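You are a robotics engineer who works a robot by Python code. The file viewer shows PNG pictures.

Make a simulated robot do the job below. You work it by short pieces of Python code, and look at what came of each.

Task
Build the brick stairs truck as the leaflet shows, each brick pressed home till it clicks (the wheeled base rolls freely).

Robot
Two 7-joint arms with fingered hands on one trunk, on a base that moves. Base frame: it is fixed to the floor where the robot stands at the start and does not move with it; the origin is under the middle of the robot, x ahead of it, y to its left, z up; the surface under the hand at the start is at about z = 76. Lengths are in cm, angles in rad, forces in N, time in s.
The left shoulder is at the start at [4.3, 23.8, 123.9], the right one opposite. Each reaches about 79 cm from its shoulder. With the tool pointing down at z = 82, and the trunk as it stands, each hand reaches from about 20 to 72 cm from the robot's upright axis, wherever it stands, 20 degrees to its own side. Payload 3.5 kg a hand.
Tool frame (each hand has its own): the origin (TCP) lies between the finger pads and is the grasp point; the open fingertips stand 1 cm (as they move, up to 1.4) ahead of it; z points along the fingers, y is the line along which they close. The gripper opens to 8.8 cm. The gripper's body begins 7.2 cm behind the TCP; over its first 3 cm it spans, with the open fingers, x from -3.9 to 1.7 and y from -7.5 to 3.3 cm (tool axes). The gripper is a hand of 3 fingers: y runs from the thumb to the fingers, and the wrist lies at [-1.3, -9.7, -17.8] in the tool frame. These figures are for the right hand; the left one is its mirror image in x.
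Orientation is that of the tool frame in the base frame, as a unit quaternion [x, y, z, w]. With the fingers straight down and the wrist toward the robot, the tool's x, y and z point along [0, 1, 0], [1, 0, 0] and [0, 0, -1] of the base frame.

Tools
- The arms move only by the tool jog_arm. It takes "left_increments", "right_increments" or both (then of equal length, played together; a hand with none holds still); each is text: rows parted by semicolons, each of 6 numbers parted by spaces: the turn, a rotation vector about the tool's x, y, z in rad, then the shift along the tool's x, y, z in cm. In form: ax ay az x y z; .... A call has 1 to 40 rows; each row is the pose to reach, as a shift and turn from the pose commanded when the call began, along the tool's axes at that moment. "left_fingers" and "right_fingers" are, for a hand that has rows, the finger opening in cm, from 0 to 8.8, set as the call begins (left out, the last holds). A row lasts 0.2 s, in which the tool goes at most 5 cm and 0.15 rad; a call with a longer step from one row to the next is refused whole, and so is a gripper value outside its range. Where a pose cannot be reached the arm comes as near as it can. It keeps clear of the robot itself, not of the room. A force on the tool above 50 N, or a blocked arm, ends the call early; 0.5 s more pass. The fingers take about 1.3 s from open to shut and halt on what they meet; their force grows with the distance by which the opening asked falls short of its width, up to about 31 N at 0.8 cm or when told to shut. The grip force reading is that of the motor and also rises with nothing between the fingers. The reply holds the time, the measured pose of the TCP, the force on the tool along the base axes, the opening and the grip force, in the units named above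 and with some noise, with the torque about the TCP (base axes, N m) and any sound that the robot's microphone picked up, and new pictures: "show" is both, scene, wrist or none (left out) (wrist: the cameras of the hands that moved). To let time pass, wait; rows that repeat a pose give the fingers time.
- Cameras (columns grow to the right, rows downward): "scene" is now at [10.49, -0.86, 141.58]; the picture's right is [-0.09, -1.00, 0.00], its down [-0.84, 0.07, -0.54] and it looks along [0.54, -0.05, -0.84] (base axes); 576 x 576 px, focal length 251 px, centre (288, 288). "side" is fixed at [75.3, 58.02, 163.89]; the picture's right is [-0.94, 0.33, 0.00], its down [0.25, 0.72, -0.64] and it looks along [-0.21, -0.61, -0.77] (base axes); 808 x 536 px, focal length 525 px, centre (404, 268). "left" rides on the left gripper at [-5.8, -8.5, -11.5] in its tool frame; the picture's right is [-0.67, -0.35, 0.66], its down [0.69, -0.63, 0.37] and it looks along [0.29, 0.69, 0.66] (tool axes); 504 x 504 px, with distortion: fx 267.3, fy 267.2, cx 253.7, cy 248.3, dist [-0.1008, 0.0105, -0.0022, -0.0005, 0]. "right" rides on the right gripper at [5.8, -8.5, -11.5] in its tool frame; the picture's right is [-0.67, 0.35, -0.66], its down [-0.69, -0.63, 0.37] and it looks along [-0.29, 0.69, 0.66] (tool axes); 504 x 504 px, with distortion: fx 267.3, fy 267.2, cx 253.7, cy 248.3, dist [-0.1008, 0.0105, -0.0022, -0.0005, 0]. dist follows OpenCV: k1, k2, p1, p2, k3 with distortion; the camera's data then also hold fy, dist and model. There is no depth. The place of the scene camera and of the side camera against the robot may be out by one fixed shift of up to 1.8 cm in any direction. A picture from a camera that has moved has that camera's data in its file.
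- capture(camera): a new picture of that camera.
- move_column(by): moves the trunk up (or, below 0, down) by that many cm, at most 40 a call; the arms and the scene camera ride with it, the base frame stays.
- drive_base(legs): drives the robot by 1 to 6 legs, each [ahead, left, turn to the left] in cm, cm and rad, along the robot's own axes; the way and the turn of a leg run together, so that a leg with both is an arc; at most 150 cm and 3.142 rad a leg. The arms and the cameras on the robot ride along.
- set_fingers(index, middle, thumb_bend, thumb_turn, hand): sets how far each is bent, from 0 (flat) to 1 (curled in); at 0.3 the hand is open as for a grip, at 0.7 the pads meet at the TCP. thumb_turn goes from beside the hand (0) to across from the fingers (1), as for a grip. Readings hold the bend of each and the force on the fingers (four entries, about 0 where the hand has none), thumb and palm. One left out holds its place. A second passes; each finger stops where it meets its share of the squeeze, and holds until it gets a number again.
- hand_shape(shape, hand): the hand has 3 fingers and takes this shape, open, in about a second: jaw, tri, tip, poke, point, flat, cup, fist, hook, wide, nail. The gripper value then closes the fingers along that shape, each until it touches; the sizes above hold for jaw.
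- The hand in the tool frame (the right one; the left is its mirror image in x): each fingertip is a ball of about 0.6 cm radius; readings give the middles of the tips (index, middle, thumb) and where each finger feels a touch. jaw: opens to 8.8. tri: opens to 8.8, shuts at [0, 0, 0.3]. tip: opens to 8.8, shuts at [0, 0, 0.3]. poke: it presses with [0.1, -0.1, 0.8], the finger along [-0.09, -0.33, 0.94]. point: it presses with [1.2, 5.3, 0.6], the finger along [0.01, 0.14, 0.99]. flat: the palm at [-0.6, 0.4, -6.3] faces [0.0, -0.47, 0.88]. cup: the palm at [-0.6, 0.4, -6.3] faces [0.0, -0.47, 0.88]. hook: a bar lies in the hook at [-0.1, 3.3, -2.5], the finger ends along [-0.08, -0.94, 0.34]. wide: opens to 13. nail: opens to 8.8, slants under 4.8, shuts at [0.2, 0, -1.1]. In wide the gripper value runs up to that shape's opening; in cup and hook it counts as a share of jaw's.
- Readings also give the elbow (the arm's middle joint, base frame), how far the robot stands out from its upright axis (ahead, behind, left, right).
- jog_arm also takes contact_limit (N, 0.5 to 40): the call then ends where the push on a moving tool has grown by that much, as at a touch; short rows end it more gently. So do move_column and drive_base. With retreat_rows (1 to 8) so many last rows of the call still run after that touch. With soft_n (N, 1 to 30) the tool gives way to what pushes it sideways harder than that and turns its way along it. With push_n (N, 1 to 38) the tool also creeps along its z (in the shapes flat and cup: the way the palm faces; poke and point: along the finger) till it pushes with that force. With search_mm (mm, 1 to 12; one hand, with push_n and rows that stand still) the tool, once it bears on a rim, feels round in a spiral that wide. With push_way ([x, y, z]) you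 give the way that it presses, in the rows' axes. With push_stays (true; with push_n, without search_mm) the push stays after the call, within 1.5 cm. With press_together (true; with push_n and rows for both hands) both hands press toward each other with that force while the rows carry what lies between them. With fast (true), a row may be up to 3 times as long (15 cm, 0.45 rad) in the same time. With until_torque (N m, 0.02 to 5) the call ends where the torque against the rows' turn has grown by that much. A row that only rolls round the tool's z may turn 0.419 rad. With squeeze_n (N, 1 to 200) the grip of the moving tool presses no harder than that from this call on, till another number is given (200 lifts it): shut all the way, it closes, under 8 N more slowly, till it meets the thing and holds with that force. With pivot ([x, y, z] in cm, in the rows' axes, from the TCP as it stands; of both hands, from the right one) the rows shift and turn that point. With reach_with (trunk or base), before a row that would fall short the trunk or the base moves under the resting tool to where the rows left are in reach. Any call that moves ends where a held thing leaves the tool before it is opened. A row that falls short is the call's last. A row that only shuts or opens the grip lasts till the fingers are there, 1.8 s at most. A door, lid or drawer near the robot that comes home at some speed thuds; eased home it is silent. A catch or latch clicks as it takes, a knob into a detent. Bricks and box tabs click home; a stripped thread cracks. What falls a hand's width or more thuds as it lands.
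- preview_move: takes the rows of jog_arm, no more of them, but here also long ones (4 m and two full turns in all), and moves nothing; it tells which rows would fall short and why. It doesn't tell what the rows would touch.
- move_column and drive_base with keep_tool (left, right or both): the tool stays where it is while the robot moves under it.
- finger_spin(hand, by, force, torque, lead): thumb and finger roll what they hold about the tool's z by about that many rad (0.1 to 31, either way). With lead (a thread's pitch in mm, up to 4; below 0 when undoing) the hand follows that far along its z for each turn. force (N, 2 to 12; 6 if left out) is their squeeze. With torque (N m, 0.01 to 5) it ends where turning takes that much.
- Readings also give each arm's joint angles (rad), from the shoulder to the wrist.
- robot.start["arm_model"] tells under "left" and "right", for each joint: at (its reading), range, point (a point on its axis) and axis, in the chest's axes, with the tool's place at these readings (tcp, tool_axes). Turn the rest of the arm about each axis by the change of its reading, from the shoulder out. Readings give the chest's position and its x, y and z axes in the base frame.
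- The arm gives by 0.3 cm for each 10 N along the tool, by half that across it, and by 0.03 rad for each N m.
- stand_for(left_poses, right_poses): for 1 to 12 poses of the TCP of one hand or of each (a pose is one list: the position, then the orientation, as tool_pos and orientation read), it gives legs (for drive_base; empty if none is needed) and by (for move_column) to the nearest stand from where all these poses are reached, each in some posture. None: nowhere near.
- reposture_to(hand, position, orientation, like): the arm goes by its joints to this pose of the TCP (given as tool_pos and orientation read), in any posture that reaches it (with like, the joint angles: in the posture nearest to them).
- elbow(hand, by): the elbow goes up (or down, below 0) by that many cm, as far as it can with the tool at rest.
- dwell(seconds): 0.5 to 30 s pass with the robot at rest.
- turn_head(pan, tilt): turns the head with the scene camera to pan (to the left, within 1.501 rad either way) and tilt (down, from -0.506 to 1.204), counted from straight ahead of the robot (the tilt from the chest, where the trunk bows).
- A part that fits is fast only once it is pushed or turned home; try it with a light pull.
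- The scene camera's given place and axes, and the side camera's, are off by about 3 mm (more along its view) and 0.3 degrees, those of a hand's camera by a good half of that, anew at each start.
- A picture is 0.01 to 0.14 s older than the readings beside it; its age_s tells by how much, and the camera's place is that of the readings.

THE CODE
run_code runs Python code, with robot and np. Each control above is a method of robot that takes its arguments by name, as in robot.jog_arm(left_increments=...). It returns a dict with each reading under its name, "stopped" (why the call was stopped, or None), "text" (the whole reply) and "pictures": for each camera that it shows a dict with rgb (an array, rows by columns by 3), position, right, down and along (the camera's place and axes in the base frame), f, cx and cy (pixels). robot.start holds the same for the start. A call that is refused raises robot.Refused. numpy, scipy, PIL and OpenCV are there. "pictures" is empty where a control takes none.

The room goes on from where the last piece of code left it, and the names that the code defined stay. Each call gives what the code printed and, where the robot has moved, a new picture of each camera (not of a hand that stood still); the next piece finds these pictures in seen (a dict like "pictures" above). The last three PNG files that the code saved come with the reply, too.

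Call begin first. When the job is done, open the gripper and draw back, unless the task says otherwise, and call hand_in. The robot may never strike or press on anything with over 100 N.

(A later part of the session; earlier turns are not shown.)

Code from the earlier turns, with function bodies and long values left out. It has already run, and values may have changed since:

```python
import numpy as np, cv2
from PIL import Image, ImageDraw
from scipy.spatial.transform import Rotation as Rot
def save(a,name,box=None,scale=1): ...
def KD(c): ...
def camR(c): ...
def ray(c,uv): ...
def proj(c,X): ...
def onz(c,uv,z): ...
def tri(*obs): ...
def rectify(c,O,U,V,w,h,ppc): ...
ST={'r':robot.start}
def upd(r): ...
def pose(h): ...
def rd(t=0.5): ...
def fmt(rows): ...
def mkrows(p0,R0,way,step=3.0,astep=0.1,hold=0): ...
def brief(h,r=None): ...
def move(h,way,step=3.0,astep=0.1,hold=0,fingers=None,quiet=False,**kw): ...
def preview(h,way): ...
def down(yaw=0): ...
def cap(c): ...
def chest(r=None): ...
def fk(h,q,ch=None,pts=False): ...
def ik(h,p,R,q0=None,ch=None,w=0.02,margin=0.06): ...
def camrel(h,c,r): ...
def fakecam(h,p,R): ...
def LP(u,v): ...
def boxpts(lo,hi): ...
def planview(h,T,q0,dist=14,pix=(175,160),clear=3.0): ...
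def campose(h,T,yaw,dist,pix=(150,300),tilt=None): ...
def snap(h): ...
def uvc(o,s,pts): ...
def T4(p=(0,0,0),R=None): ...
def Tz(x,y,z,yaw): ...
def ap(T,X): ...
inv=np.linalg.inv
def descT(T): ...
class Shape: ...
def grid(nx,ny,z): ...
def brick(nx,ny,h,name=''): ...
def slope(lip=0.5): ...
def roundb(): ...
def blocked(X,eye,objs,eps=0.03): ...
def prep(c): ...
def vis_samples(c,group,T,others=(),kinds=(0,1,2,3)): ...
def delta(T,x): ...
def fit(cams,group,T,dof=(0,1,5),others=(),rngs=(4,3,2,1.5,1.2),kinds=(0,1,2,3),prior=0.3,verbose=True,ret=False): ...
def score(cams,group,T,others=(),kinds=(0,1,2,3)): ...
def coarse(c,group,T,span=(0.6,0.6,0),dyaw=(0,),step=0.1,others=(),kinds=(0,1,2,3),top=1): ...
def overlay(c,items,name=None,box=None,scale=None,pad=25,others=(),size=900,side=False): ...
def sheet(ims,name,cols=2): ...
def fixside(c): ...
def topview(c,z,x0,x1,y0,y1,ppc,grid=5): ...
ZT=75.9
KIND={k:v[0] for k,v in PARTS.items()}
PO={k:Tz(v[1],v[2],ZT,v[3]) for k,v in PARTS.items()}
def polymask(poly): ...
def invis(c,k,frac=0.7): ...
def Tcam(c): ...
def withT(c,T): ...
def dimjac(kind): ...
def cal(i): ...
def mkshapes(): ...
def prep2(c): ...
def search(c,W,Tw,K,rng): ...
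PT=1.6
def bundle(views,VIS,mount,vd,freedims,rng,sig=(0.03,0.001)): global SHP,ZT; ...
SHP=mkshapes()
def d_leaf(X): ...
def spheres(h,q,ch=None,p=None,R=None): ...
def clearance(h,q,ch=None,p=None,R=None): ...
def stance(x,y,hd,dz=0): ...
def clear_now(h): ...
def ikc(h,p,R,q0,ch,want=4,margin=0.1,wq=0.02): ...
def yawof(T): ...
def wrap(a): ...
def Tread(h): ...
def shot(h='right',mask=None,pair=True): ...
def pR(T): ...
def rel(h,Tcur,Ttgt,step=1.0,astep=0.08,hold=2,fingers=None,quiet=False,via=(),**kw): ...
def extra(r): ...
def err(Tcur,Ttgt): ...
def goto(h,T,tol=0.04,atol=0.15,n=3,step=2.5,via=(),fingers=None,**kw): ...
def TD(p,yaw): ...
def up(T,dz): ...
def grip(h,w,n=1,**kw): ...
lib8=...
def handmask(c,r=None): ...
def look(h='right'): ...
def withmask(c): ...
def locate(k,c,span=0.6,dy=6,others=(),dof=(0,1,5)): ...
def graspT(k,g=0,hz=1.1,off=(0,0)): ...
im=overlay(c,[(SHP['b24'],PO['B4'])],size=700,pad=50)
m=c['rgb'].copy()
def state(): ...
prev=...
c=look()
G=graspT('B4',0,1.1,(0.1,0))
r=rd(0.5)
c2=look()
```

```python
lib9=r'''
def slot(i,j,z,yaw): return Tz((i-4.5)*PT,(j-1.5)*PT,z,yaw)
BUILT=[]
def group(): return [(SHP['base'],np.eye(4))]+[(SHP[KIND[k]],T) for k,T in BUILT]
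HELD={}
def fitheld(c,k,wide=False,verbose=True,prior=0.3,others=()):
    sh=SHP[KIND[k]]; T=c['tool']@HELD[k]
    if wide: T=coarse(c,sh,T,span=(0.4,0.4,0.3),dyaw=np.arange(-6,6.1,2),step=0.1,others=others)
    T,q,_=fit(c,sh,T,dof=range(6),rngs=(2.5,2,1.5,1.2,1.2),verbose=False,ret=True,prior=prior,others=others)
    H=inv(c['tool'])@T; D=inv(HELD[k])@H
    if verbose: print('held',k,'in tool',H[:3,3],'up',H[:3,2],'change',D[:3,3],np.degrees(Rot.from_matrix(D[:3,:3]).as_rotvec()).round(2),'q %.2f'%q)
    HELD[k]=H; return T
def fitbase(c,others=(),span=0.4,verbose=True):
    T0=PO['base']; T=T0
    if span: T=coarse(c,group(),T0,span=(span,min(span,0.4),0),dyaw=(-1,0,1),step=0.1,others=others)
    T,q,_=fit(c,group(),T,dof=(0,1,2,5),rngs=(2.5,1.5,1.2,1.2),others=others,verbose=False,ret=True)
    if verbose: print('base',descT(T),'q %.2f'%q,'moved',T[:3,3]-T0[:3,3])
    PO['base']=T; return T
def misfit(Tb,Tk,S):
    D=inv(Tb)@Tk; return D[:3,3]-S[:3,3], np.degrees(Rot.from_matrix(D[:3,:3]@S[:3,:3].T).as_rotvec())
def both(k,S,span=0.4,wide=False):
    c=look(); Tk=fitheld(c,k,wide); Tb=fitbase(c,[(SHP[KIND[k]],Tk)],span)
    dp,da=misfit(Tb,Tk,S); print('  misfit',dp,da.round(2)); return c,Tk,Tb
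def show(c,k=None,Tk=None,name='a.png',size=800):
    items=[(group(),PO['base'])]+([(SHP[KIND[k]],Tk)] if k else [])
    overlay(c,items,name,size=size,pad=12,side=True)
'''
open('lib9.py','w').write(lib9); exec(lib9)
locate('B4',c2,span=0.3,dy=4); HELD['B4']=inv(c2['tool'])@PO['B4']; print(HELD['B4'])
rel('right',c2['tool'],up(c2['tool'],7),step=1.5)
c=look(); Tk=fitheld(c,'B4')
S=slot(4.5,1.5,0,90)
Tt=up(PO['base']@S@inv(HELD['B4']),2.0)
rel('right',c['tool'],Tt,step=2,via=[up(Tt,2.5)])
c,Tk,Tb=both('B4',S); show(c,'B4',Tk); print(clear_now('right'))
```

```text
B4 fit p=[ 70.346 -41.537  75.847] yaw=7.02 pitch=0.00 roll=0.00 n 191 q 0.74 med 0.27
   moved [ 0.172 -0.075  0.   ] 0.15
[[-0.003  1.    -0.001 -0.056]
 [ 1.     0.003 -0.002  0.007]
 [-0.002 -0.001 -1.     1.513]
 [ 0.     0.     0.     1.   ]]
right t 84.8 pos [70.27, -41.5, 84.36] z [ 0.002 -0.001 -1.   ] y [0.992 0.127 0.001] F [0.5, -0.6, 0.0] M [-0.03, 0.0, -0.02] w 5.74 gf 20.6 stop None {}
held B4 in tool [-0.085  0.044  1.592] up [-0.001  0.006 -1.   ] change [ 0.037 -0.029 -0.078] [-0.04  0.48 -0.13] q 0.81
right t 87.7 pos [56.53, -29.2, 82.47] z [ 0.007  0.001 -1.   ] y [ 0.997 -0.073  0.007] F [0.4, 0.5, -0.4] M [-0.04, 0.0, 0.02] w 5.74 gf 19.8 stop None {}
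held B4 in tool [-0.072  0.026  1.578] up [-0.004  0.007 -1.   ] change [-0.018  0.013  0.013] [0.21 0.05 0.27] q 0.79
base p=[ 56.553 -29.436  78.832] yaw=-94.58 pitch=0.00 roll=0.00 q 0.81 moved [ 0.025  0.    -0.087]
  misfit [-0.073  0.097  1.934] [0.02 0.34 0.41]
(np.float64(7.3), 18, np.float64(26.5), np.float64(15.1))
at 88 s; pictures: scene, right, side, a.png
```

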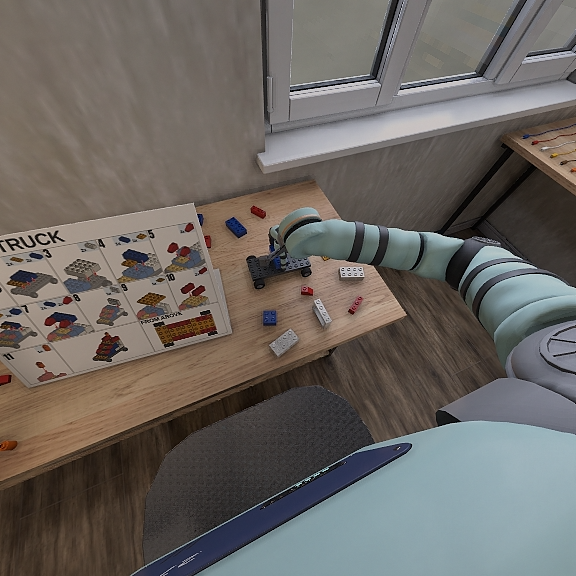

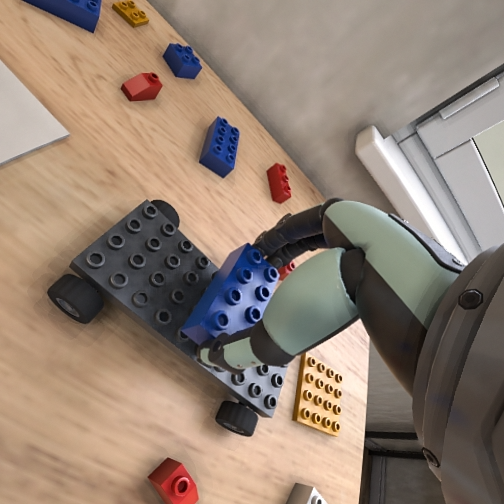

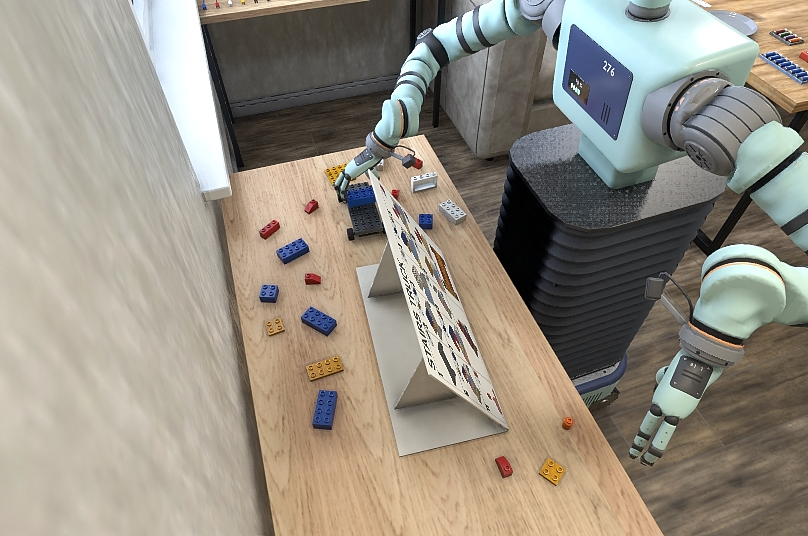

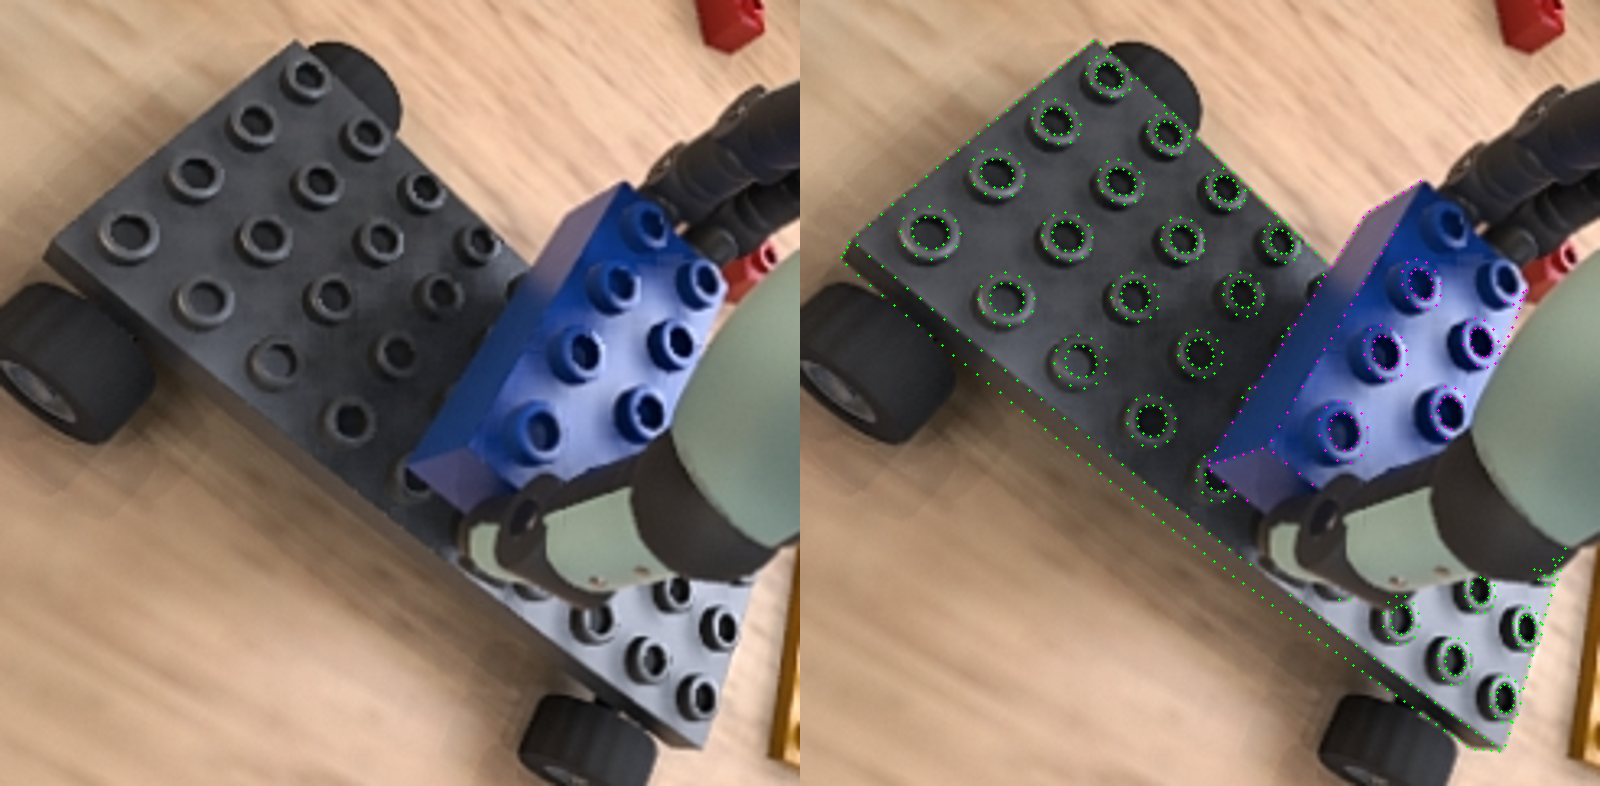

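```python
def correct(c,Tk,Tb,S,h,step=0.5,**kw):
    Tt=up(Tb@S,h)@inv(Tk)@c['tool']
    return rel('right',c['tool'],Tt,step=step,quiet=True,**kw)
correct(c,Tk,Tb,S,0.8)
c,Tk,Tb=both('B4',S,span=0)
correct(c,Tk,Tb,S,0.6)
c,Tk,Tb=both('B4',S,span=0)
r=upd(robot.jog_arm(right_increments=fmt([[0,0,0,0,0,0.06*i] for i in range(1,14)]),contact_limit=3)); brief('right'); print(extra(r))
r=rd(0.5); print(r['right_mean force'])
c,Tk,Tb=both('B4',S,span=0); show(c,'B4',Tk)
```

```text
held B4 in tool [-0.071  0.028  1.581] up [-0.006  0.007 -1.   ] change [ 0.002  0.001 -0.003] [0.1  0.01 0.02] q 0.82
base p=[ 56.656 -29.473  78.709] yaw=-94.66 pitch=0.00 roll=0.00 q 0.48 moved [ 0.102 -0.036 -0.123]
  misfit [-0.188 -0.14   1.025] [ 0.05  0.38 -0.04]
held B4 in tool [-0.074  0.035  1.582] up [-0.005  0.006 -1.   ] change [ 0.007 -0.003 -0.001] [-0.04 -0.09 -0.03] q 0.82
base p=[ 56.589 -29.48   78.893] yaw=-94.60 pitch=0.00 roll=0.00 q 0.79 moved [-0.067 -0.008  0.184]
  misfit [0.136 0.078 0.453] [-0.17 -0.24 -0.13]
right t 90.9 pos [56.49, -29.51, 80.91] z [ 0.002 -0.009 -1.   ] y [ 0.997 -0.081  0.003] F [-0.9, -0.5, 1.6] M [0.02, -0.04, 0.06] w 5.73 gf 20.2 stop stopped in row 4 (right hand): the force on the tool changed by as much as was asked; the commanded pose now lies on the row's line, as far along as the tool got {}
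["stopped in row 4 (right hand): the force on the tool changed by as much as was asked; the commanded pose now lies on the row's line, as far along as the tool got"]
[-0.43, 0.1, 1.4]
held B4 in tool [-0.155  0.012  1.564] up [-0.018  0.009 -1.   ] change [-0.023 -0.081  0.019] [ 0.75  0.19 -0.24] q 0.84
base p=[ 56.602 -29.52   78.879] yaw=-94.61 pitch=0.00 roll=0.00 q 0.79 moved [ 0.013 -0.04  -0.014]
  misfit [0.173 0.048 0.449] [-0.35  0.5  -0.38]
at 91 s; pictures: scene, right, side, a.png
```

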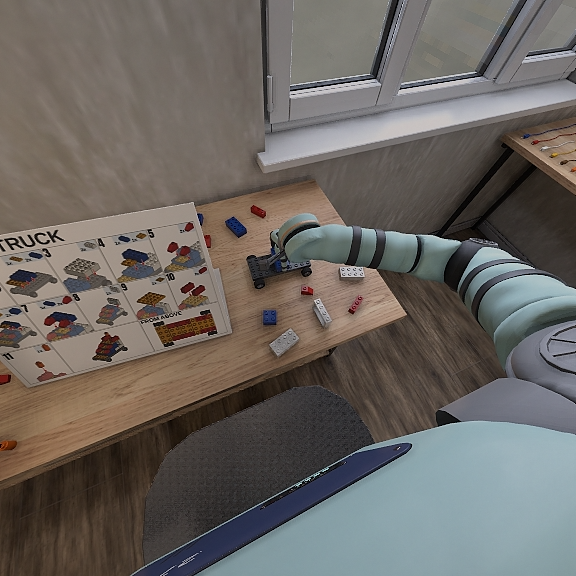

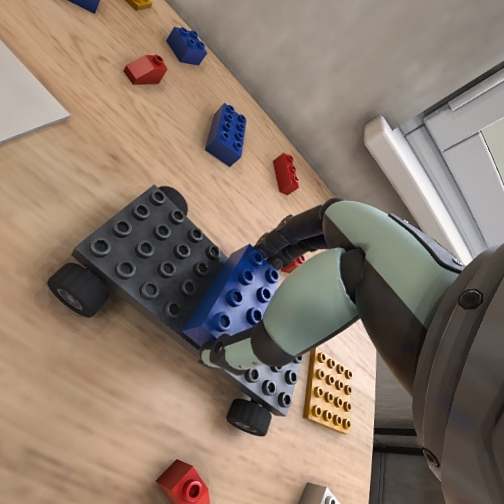

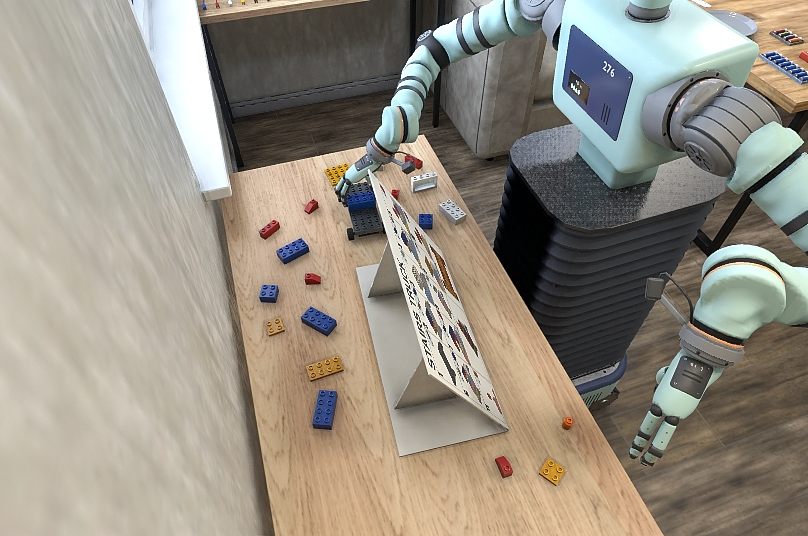

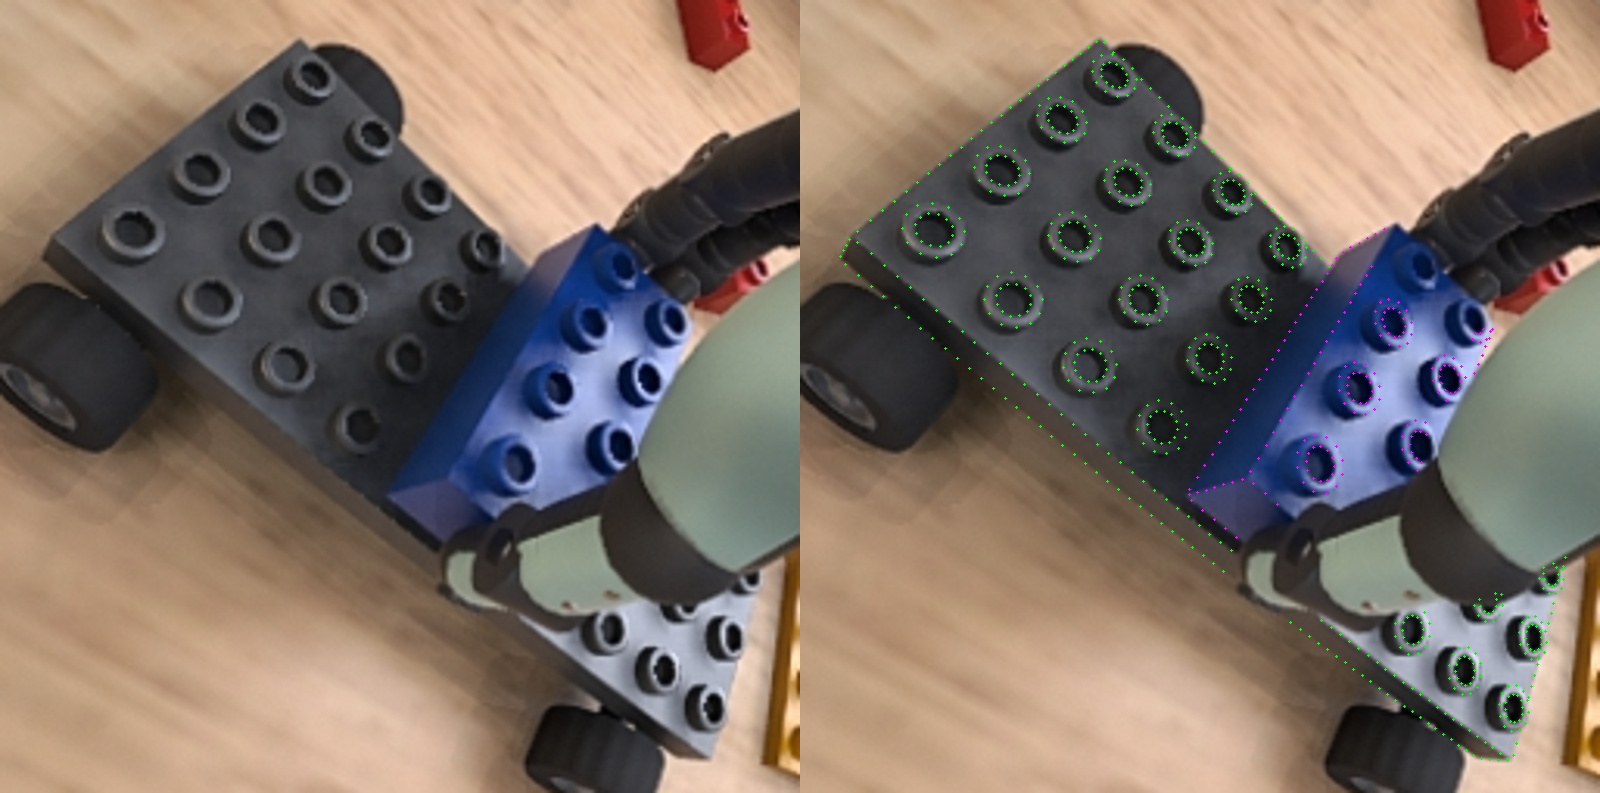

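```python
lib10=r'''
def multifit(c,g,T0,dof,others=(),span=(0.4,0.3,0.2),dyaw=(0,),good=0.72,prior=0.3):
    best=None
    starts=[lambda:coarse(c,g,T0,span=span,dyaw=dyaw,step=0.1,others=others),lambda:T0]
    rs=np.random.RandomState(1)
    starts+=[lambda:T0@T4(rs.randn(3)*[0.12,0.12,0.1 if 2 in dof else 0]) for i in range(4)]
    for i,s in enumerate(starts):
        T,q,_=fit(c,g,s(),dof=dof,rngs=(2.2,1.6,1.3,1.2,1.2),others=others,verbose=False,ret=True,prior=prior)
        if best is None or q>best[1]: best=(T,q)
        if i>=1 and best[1]>good: break
    return best
def fitbase(c,others=(),span=0.4,verbose=True):
    T0=PO['base']; span=max(span,0.3)
    T,q=multifit(c,group(),T0,(0,1,2,5),others,span=(span,0.3,0.2),dyaw=(0,) if span<0.5 else (-2,-1,0,1,2))
    if verbose: print('base',descT(T),'q %.2f'%q,'moved',T[:3,3]-T0[:3,3])
    PO['base']=T; ST['qb']=q; return T
def fitheld(c,k,wide=False,verbose=True,prior=0.3,others=()):
    sh=SHP[KIND[k]]; T0=c['tool']@HELD[k]
    T,q=multifit(c,sh,T0,range(6),others,span=(0.4,0.4,0.3) if wide else (0.2,0.2,0.1),dyaw=np.arange(-6,6.1,2) if wide else (0,),prior=prior)
    H=inv(c['tool'])@T; D=inv(HELD[k])@H
    if verbose: print('held',k,'in tool',H[:3,3],'up',H[:3,2],'change',D[:3,3],np.degrees(Rot.from_matrix(D[:3,:3]).as_rotvec()).round(2),'q %.2f'%q)
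    HELD[k]=H; ST['qk']=q; return T
def locate(k,c,span=0.6,dy=6,others=(),dof=(0,1,2,5),prior=0.3):
    sh=SHP[KIND[k]]; T0=PO[k].copy(); T0[2,3]=ZT
    T,q=multifit(c,sh,T0,dof,others,span=(span,span,0.1 if 2 in dof else 0),dyaw=np.arange(-dy,dy+.1,2),prior=prior)
    print(k,descT(T),'q %.2f'%q,'moved',T[:3,3]-T0[:3,3],'%.2f'%wrap(yawof(T)-yawof(T0)))
    PO[k]=T; ST['qk']=q; return T
def dz(d,n=None,h='right',**kw):
    n=n or max(1,int(np.ceil(abs(d)/0.5)))
    r=upd(robot.jog_arm(**{h+'_increments':fmt([[0,0,0,0,0,d*i/n] for i in range(1,n+1)]+([[0,0,0,0,0,d]]*2 if not kw else []))},**kw))
    ex=extra(r)
    if ex: print('  >>',ex)
    return r
def meanF(t=0.5):
    r=rd(t); ex=extra(r)
    print('  F',r['right_mean force'],'M',r['right_moment'],'fingers',r['right_finger forces'],ex if ex else ''); return np.array(r['right_mean force'])
'''
open('lib10.py','w').write(lib10); exec(lib10)
SH=0.44; SHP=mkshapes()
dz(-0.4)
for it in range(3):
    c,Tk,Tb=both('B4',S,span=0); dp,da=misfit(Tb,Tk,S)
    if np.abs(dp[:2]).max()<0.03 and np.abs(da).max()<0.35: break
    correct(c,Tk,Tb,S,0.7)
r=dz(0.85,14,contact_limit=3); meanF()
c,Tk,Tb=both('B4',S,span=0)
```

```text
held B4 in tool [-0.204  0.053  1.631] up [-0.008  0.008 -1.   ] change [ 0.042 -0.05  -0.067] [-0.58 -0.07  0.58] q 0.79
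base p=[ 56.576 -29.437  78.941] yaw=-94.66 pitch=0.00 roll=0.00 q 0.80 moved [-0.026  0.083  0.062]
  misfit [0.242 0.129 0.761] [-0.25  0.05  0.27]
held B4 in tool [-0.198  0.043  1.621] up [-0.005  0.009 -1.   ] change [-0.01   0.006  0.01 ] [-0.2   0.06  0.03] q 0.81
base p=[ 56.445 -29.518  78.81 ] yaw=-94.59 pitch=0.00 roll=0.00 q 0.81 moved [-0.132 -0.081 -0.131]
  misfit [-0.016 -0.029  0.739] [ 0.11 -0.47  0.25]
held B4 in tool [-0.189  0.047  1.623] up [ 0.002  0.009 -1.   ] change [ 0.004  0.01  -0.002] [-0.37 -0.01  0.27] q 0.84
base p=[ 56.509 -29.509  78.767] yaw=-94.58 pitch=0.00 roll=0.00 q 0.79 moved [ 0.065  0.008 -0.043]
  misfit [-0.025  0.036  0.691] [ 0.18 -0.4   0.04]
  >> ["stopped in row 9 (right hand): the force on the tool changed by as much as was asked; the commanded pose now lies on the row's line, as far along as the tool got"]
  F [0.84, -0.52, 1.25] M [0.01, 0.03, 0.02] fingers [13.2, 7.9, 0.0, 0.0, 20.1, 0.0] 
held B4 in tool [-0.127  0.045  1.591] up [-0.  0. -1.] change [-0.002  0.062  0.033] [ 0.1  -0.49 -0.67] q 0.82
base p=[ 56.378 -29.384  79.01 ] yaw=-95.18 pitch=0.00 roll=0.00 q 0.81 moved [-0.131  0.126  0.242]
  misfit [-0.003  0.008  0.374] [0.35 0.28 0.02]
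at 97 s; pictures: scene, side
```

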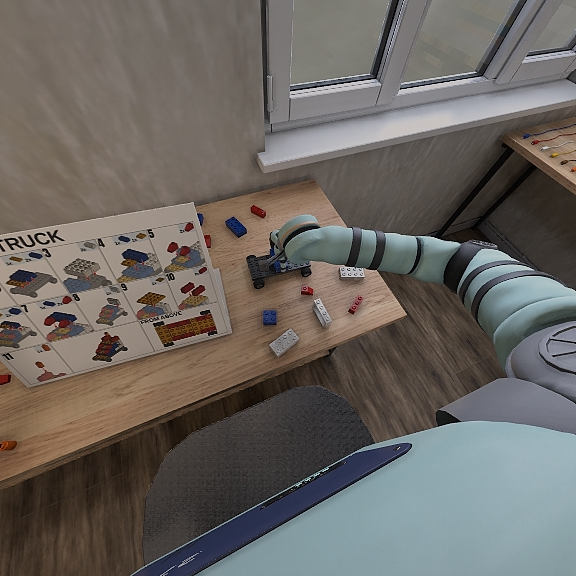

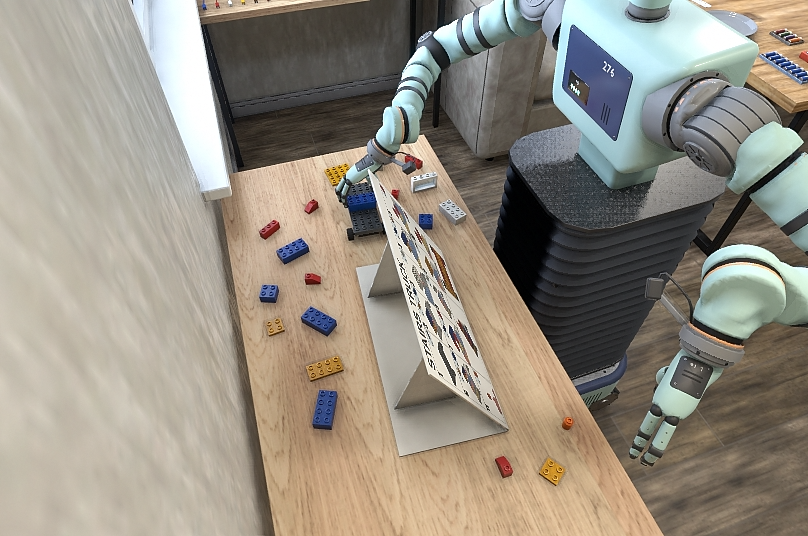

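```python
for i in range(12):
    r=dz(0.12); F=meanF(); c=look(); Tk=fitheld(c,'B4',verbose=False); Tb=fitbase(c,[(SHP['b24'],Tk)],0,verbose=False)
    print(i,misfit(Tb,Tk,S),HELD['B4'][:3,3],Tb[:3,3])
    if 'click' in r['text'] or 'click' in ST['r']['text'] or F[2]>24 or misfit(Tb,Tk,S)[0][2]<0.05: break
show(c,'B4',Tk)
```

```text
F [2.01, -0.31, 3.05] M [0.0, 0.0, -0.03] fingers [13.5, 8.0, 0.0, 0.0, 19.7, 0.0] 
0 (array([0.006, 0.012, 0.36 ]), array([0.278, 0.1  , 0.002])) [-0.136  0.056  1.588] [ 56.381 -29.365  79.012]
  F [-0.55, 0.06, 5.14] M [-0.01, 0.0, 0.01] fingers [12.8, 7.6, 0.0, 0.1, 20.9, 0.0] 
1 (array([0.009, 0.023, 0.348]), array([0.417, 0.042, 0.02 ])) [-0.139  0.044  1.566] [ 56.383 -29.362  79.012]
  F [-1.57, 0.47, 8.12] M [-0.01, 0.02, 0.01] fingers [12.8, 7.2, 0.0, 0.0, 21.0, 0.0] 
2 (array([0.011, 0.03 , 0.325]), array([0.28 , 0.22 , 0.092])) [-0.12   0.031  1.552] [ 56.582 -29.282  78.811]
  F [-1.04, 0.36, 8.26] M [0.0, 0.06, -0.02] fingers [13.0, 6.8, 0.0, 0.1, 20.7, 0.0] 
3 (array([0.002, 0.01 , 0.345]), array([0.337, 0.376, 0.064])) [-0.082  0.004  1.525] [ 56.48  -29.303  78.903]
  F [-1.23, 0.01, 12.15] M [0.04, 0.05, 0.03] fingers [12.9, 6.4, 0.0, 0.0, 20.7, 0.1] 
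4 (array([0.004, 0.017, 0.326]), array([ 0.324,  0.284, -0.017])) [-0.083 -0.005  1.497] [ 56.518 -29.287  78.885]
  F [0.55, 0.0, 12.96] M [0.01, 0.01, -0.07] fingers [13.5, 7.0, 0.0, 0.0, 19.8, 0.0] 
5 (array([0.006, 0.007, 0.323]), array([ 0.086,  0.254, -0.047])) [-0.095  0.001  1.482] [ 56.516 -29.26   78.891]
  F [-1.12, 0.1, 14.94] M [-0.02, 0.04, -0.05] fingers [12.6, 6.6, 0.1, 0.1, 20.2, 0.0] 
6 (array([0.011, 0.018, 0.298]), array([0.089, 0.491, 0.054])) [-0.101 -0.006  1.464] [ 56.46  -29.353  78.802]
  F [-0.87, 0.16, 16.71] M [-0.01, 0.05, 0.06] fingers [12.9, 6.7, 0.0, 0.1, 20.0, 0.1] 
7 (array([0.002, 0.007, 0.316]), array([ 0.134,  0.393, -0.032])) [-0.073 -0.018  1.426] [ 56.537 -29.368  78.907]
  F [-0.35, -0.11, 18.84] M [0.03, 0.03, 0.0] fingers [12.9, 6.8, 0.1, 0.0, 20.0, 0.1] 
8 (array([0.009, 0.019, 0.286]), array([ 0.064,  0.44 , -0.055])) [-0.077 -0.007  1.418] [ 56.531 -29.342  78.912]
  F [1.77, 0.05, 20.7] M [0.04, 0.04, 0.04] fingers [13.7, 7.4, 0.1, 0.0, 19.9, 0.0] 
9 (array([0.008, 0.014, 0.276]), array([ 0.103,  0.787, -0.007])) [-0.07   0.005  1.399] [ 56.353 -29.235  78.782]
  F [0.09, -0.15, 19.68] M [0.0, 0.02, -0.01] fingers [13.2, 6.9, 0.1, 0.0, 20.0, 0.1] 
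10 (array([0.014, 0.03 , 0.108]), array([ 0.39 ,  0.818, -0.045])) [-0.077  0.003  1.406] [ 56.413 -29.314  78.879]
  >> ['heard: click']
  F [-0.52, -0.17, 20.8] M [0.0, 0.08, 0.01] fingers [12.8, 6.9, 0.0, 0.0, 19.8, 0.0] 
11 (array([ 0.019,  0.038, -0.003]), array([0.324, 0.084, 0.044])) [-0.09   0.007  1.396] [ 56.575 -29.267  78.91 ]
at 112 s; pictures: scene, right, side, a.png
```

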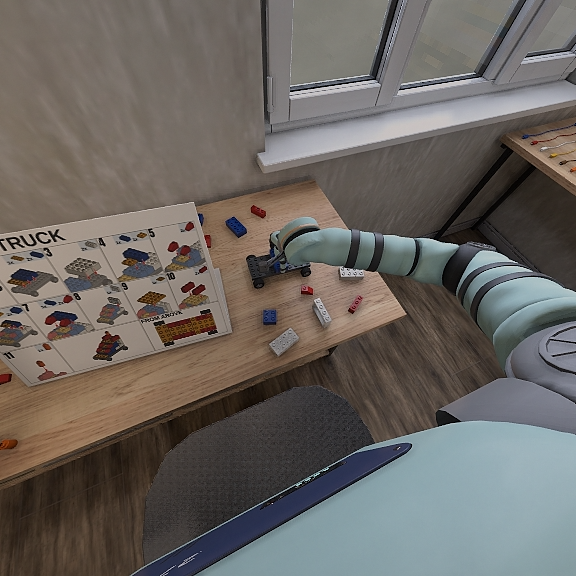

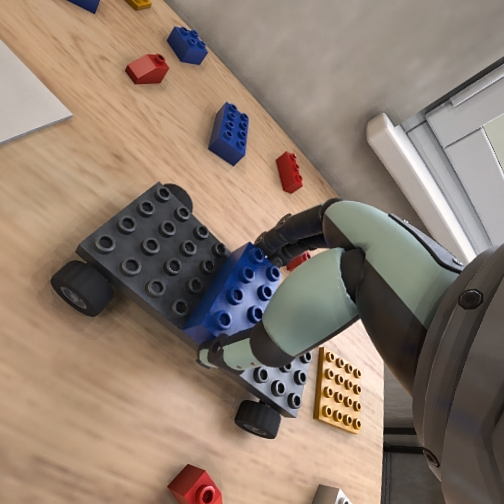

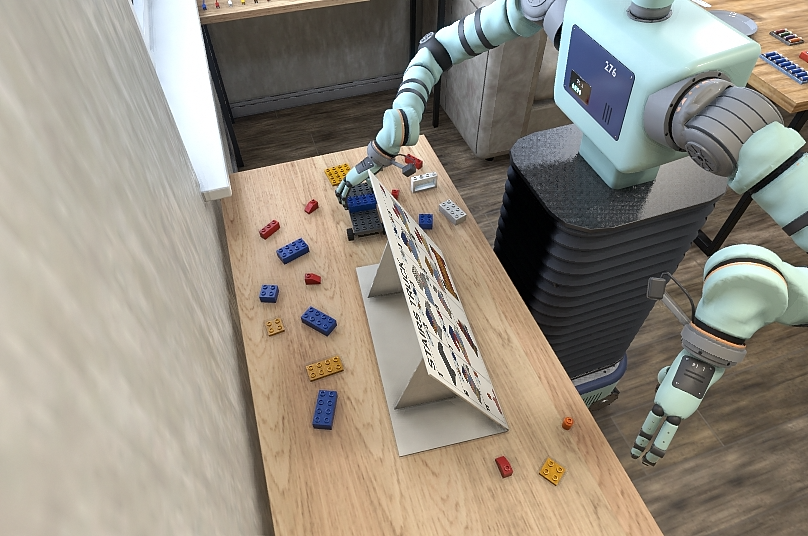

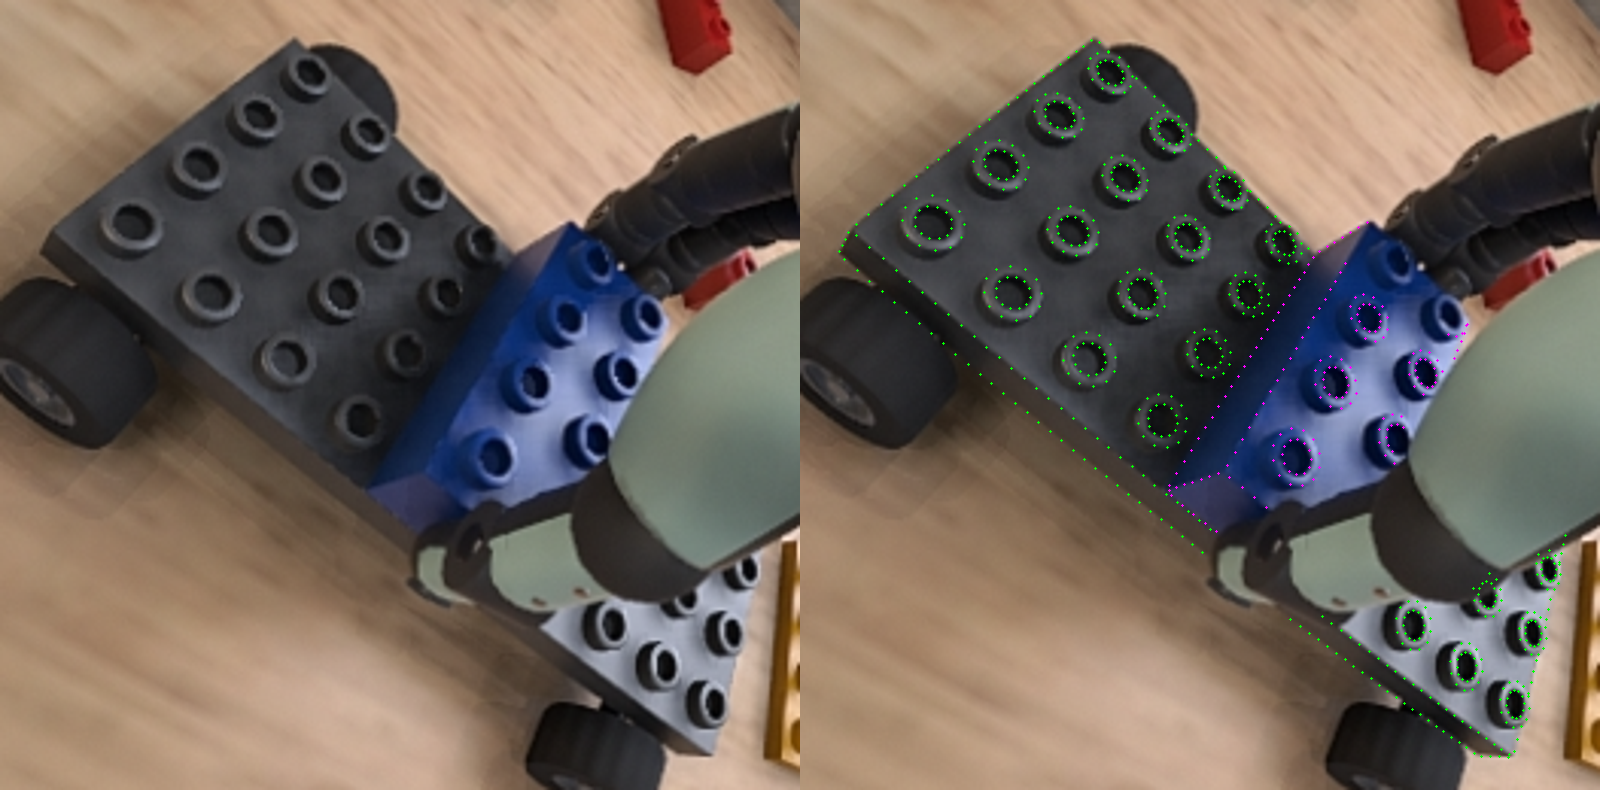

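```python
def unload(F=None,target=1.0):
    for i in range(4):
        if F is None: F=meanF()
        if F[2]<target+1.5: break
        dz(-(F[2]-target)/24.0,n=3); F=None
unload(np.array([0,0,20.8]))
BUILT.append(('B4',S))
c=look(); Tb=fitbase(c)
Tt=T4(Tb[:3,0]*2.3)@c['tool']
rel('right',c['tool'],Tt,step=0.2,contact_limit=6); meanF()
PO['base']=T4(Tb[:3,0]*2.3)@Tb
grip('right',8.4); dz(-5,5)
c=look(); fitbase(c,span=0.6); show(c)
```

```text
F [1.54, -0.13, 4.07] M [0.01, 0.0, 0.02] fingers [14.0, 6.8, 0.0, 0.0, 19.3, 0.0] 
  F [-0.62, -0.3, 1.28] M [0.02, 0.0, -0.01] fingers [13.0, 6.4, 0.1, 0.1, 20.4, 0.1] 
base p=[ 56.419 -29.429  78.846] yaw=-95.19 pitch=0.00 roll=0.00 q 0.77 moved [-0.156 -0.162 -0.064]
right t 118.5 pos [56.18, -31.49, 80.48] z [ 0.006  0.005 -1.   ] y [ 0.996 -0.089  0.005] F [1.8, 0.1, 1.3] M [-0.01, 0.0, 0.04] w 5.64 gf 19.9 stop None {}
  F [0.66, -0.26, 1.11] M [-0.01, -0.01, 0.04] fingers [13.6, 6.9, 0.0, 0.0, 19.6, 0.0] 
base p=[ 56.236 -31.675  79.041] yaw=-94.87 pitch=0.00 roll=0.00 q 0.85 moved [0.025 0.044 0.195]
at 126 s; pictures: scene, right, side, a.png
```

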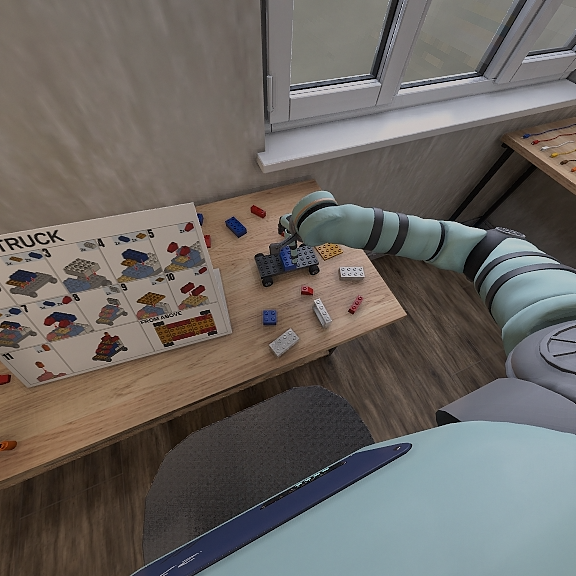

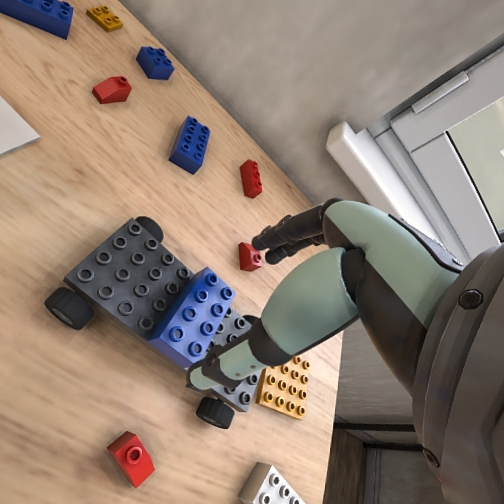

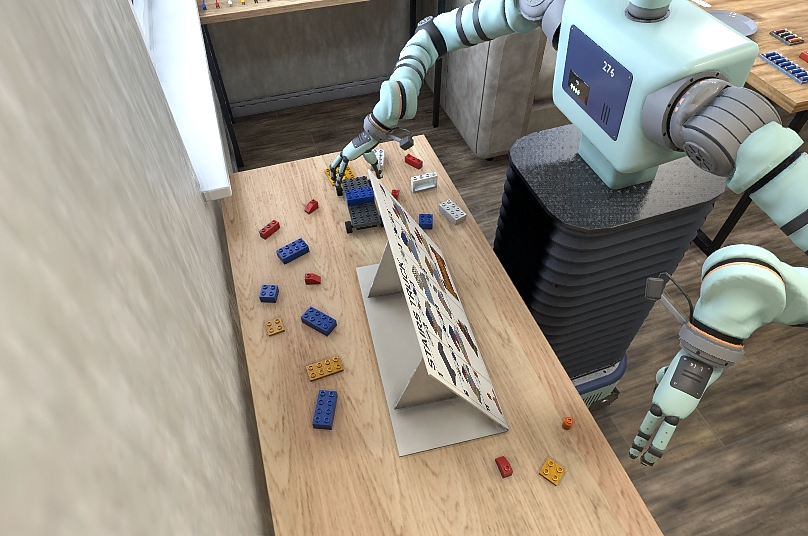

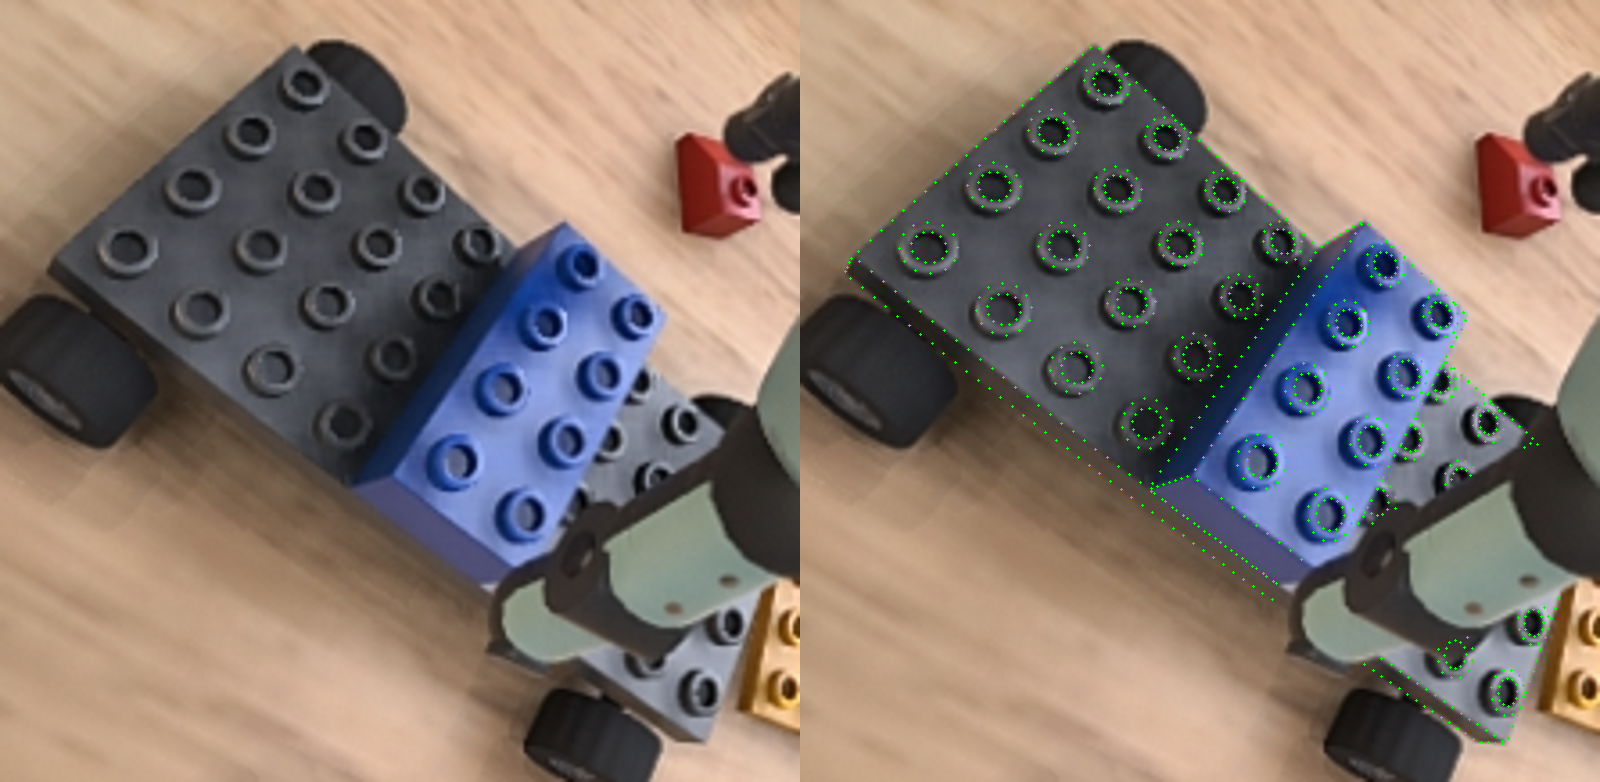

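```python
lib11=r'''
def est(h='right'):
    c=shot(h); Tr=Tread(h); T=c['tool'].copy(); T[:3,3]=(T[:3,3]+Tr[:3,3])/2; return T
def checkpath(h,way,verbose=True):
    p,R=pose(h); q=np.array(ST['r'][h+'_joint angles']); worst=[99,99,99,0]; ch=chest()
    for T in way:
        pb,Rb=pR(T); dv=(R.inv()*Rb).as_rotvec(); n=int(max(1,np.linalg.norm(pb-p)/4,np.linalg.norm(dv)/0.2))
        for i in range(1,n+1):
            q,e=ik(h,p+(pb-p)*i/n,R*Rot.from_rotvec(dv*i/n),q,ch,w=0.05,margin=0.01); a,b,c=clearance(h,q,ch)
            worst=[min(worst[0],a.min()),min(worst[1],b.min()),min(worst[2],c[:13].min()),max(worst[3],e)]
        p,R=pb,Rb
    if verbose: print('path: leaflet %.1f wall %.1f table %.1f ikerr %.2f'%tuple(worst),'q',q.round(2))
    return worst
def travel(way,h='right',minclear=2.0,step=2.5,fingers=None,**kw):
    w=checkpath(h,way); assert w[0]>minclear and w[1]>0.5 and w[2]>1, 'clearance'
    T0=est(h); p0,R0=pR(T0); rows=mkrows(p0,R0,[pR(v) for v in way],step,0.1,2)
    if len(rows)>40: rows=mkrows(p0,R0,[pR(v) for v in way],4,0.14,2)
    pv=robot.preview_move(**{h+'_increments':fmt(rows)})['text']
    assert 'every row is in reach' in pv, pv
    a={h+'_increments':fmt(rows)}
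    if fingers is not None: a[h+'_fingers']=fingers
    r=upd(robot.jog_arm(**a,**kw)); ex=extra(r)
    print('travel ->',r[h+'_tool_pos'],'F',r[h+'_ft_force'],'q',np.round(r[h+'_joint angles'],2),'clear',[float(x) for x in clear_now(h)],ex if ex else '')
    assert not r['stopped'], r['stopped']
    return r
def atz(T,z):
    T=T.copy(); T[2,3]=z; return T
def hover(k,g,hz=1.1,off=(0.1,0),w=8.8,zs=None,hh=4.5,span=0.6):
    G=graspT(k,g,hz,off); T0=est(); zs=zs or max(T0[2,3],G[2,3]+9)
    travel([atz(T0,zs),atz(G,zs),up(G,hh)],fingers=w)
    c=look(); locate(k,c,span=span); overlay(c,[(SHP[KIND[k]],PO[k])],'h.png',size=400,pad=25); return c
def grab(k,g,hz=1.1,off=(0.1,0),sq=20,lift=6):
    c=look(); locate(k,c,span=0.3,dy=2)
    G=graspT(k,g,hz,off)
    rel('right',c['tool'],up(G,2.0),step=1.0,quiet=True,via=[up(G,max(2.1,c['tool'][2,3]-G[2,3]-0.5))])
    c=look(); locate(k,c,span=0.3,dy=2); G=graspT(k,g,hz,off)
    r=rel('right',c['tool'],G,step=0.4,contact_limit=4,quiet=True)
    assert not r['stopped']
    grip('right',0,squeeze_n=sq); r=rd(0.5); print('grip',r['right_width'],r['right_finger forces'],r.get('right_touch'),r['right_mean force'])
    c=look(); locate(k,c,span=0.3,dy=4); HELD[k]=inv(c['tool'])@PO[k]
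    if lift:
        dz(-lift,int(np.ceil(lift/1.0))); c=look(); Tk=fitheld(c,k); overlay(c,[(SHP[KIND[k]],Tk)],'h.png',size=500,pad=25,side=True)
    return c
def carry(k,S,h=3.0,zs=None,shift=(0,0)):
    Tt=up(PO['base']@T4((shift[0],shift[1],0))@S@inv(HELD[k]),h); T0=est(); zs=zs or max(T0[2,3],Tt[2,3]+2)
    travel([atz(T0,zs),atz(Tt,zs),Tt])
    c,Tk,Tb=both(k,S,span=0.5); show(c,k,Tk,size=700); return c,Tk,Tb
def align(k,S,h,shift=(0,0),tol=0.03,atol=0.45,n=3,rot=True):
    S2=T4((shift[0],shift[1],0))@S
    for it in range(n+1):
        c=look(); Tk=fitheld(c,k,verbose=False); Tb=fitbase(c,[(SHP[KIND[k]],Tk)],0,verbose=False); dp,da=misfit(Tb,Tk,S2)
        print('  align',dp,da.round(2),'q %.2f %.2f'%(ST['qk'],ST['qb']))
        assert ST['qk']>QMIN[0] and ST['qb']>QMIN[1],'poor fit'
        if (np.abs(dp[:2]).max()<tol and abs(dp[2]-h)<0.12 and np.abs(da).max()<atol) or it==n: break
        if dp[2]-h>0.5 and np.abs(dp[:2]).max()>0.08: r=correct(c,Tk,Tb,S2,dp[2]); 
        else: r=correct(c,Tk,Tb,S2,h,step=0.3,contact_limit=4)
        assert not r['stopped']
    return c,Tk,Tb
QMIN=[0.55,0.6]
def status(k,S,tag=''):
    c=look(); Tk=fitheld(c,k,verbose=False); Tb=fitbase(c,[(SHP[KIND[k]],Tk)],0,verbose=False); dp,da=misfit(Tb,Tk,S)
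    print('  ',tag,'misfit',dp,da.round(2),'held',HELD[k][:3,3],'q %.2f %.2f'%(ST['qk'],ST['qb'])); return c,Tk,dp,da
def heard(r): return 'click' in r['text']
def press(k,S,fmax=28,stepz=0.2,maxn=14):
    clicked=False
    for i in range(maxn):
        r=dz(stepz,2); clicked|=heard(r); F=meanF(); clicked|=heard(ST['r'])
        c,Tk,dp,da=status(k,S)
        if clicked or F[2]>fmax or np.abs(da).max()>4 or np.abs(dp[:2]).max()>0.15: break
    return clicked,F
def touchdown(k,S,d=0.9,lim=3):
    r=dz(d,int(d/0.06),contact_limit=lim); meanF(); return status(k,S,'touch')
def release(k,S,w,lift=5,F=None):
    unload(F); grip('right',w); dz(-lift,int(np.ceil(lift)))
    BUILT.append((k,S)); c=look(); fitbase(c,span=0.5); show(c,size=700); return c
'''
open('lib11.py','w').write(lib11); exec(lib11)
dz(-5,4)
r=upd(robot.move_column(by=-4)); print(r['chest position'],r['right_tool_pos'],r['left_tool_pos'],extra(r))
hover('B3',0); grab('B3',0)
```

```text
[9.02, -10.93, 112.8] [56.12, -31.56, 86.49] [38.09, 42.01, 95.87] []
path: leaflet 5.4 wall 8.9 table 14.3 ikerr 0.00 q [ 1.14  0.51 -0.78  1.1   1.1  -1.17  0.69]
travel -> [74.29, -22.78, 81.73] F [-0.1, 0.5, 0.1] q [ 1.13  0.52 -0.77  1.13  1.08 -1.19  0.71] clear [8.6, 18.0, 8.9, 14.6] 
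B3 p=[ 74.346 -22.894  75.734] yaw=18.31 pitch=0.00 roll=0.00 q 0.91 moved [ 0.106  0.046 -0.113] 0.14
B3 p=[ 74.346 -22.894  75.734] yaw=18.31 pitch=0.00 roll=0.00 q 0.91 moved [ 0.     0.    -0.114] -0.01
B3 p=[ 74.227 -23.041  75.605] yaw=18.29 pitch=0.00 roll=0.00 q 0.85 moved [-0.119 -0.147 -0.242] -0.02
grip 5.57 [13.3, 6.9, 0.0, 0.0, 20.3, 0.1] [[0.48, 3.27, 0.28], [-0.94, 3.08, 0.3], [0.01, -3.17, 0.32]] [0.04, -0.09, -0.31]
B3 p=[ 74.5   -22.967  75.636] yaw=18.26 pitch=0.00 roll=0.00 q 0.84 moved [ 0.273  0.074 -0.211] -0.03
held B3 in tool [-0.008  0.109  1.487] up [-0.011 -0.003 -1.   ] change [-0.002  0.014 -0.006] [ 0.56 -0.12  0.09] q 0.86
at 139 s; pictures: scene, right, left, side, h.png
```

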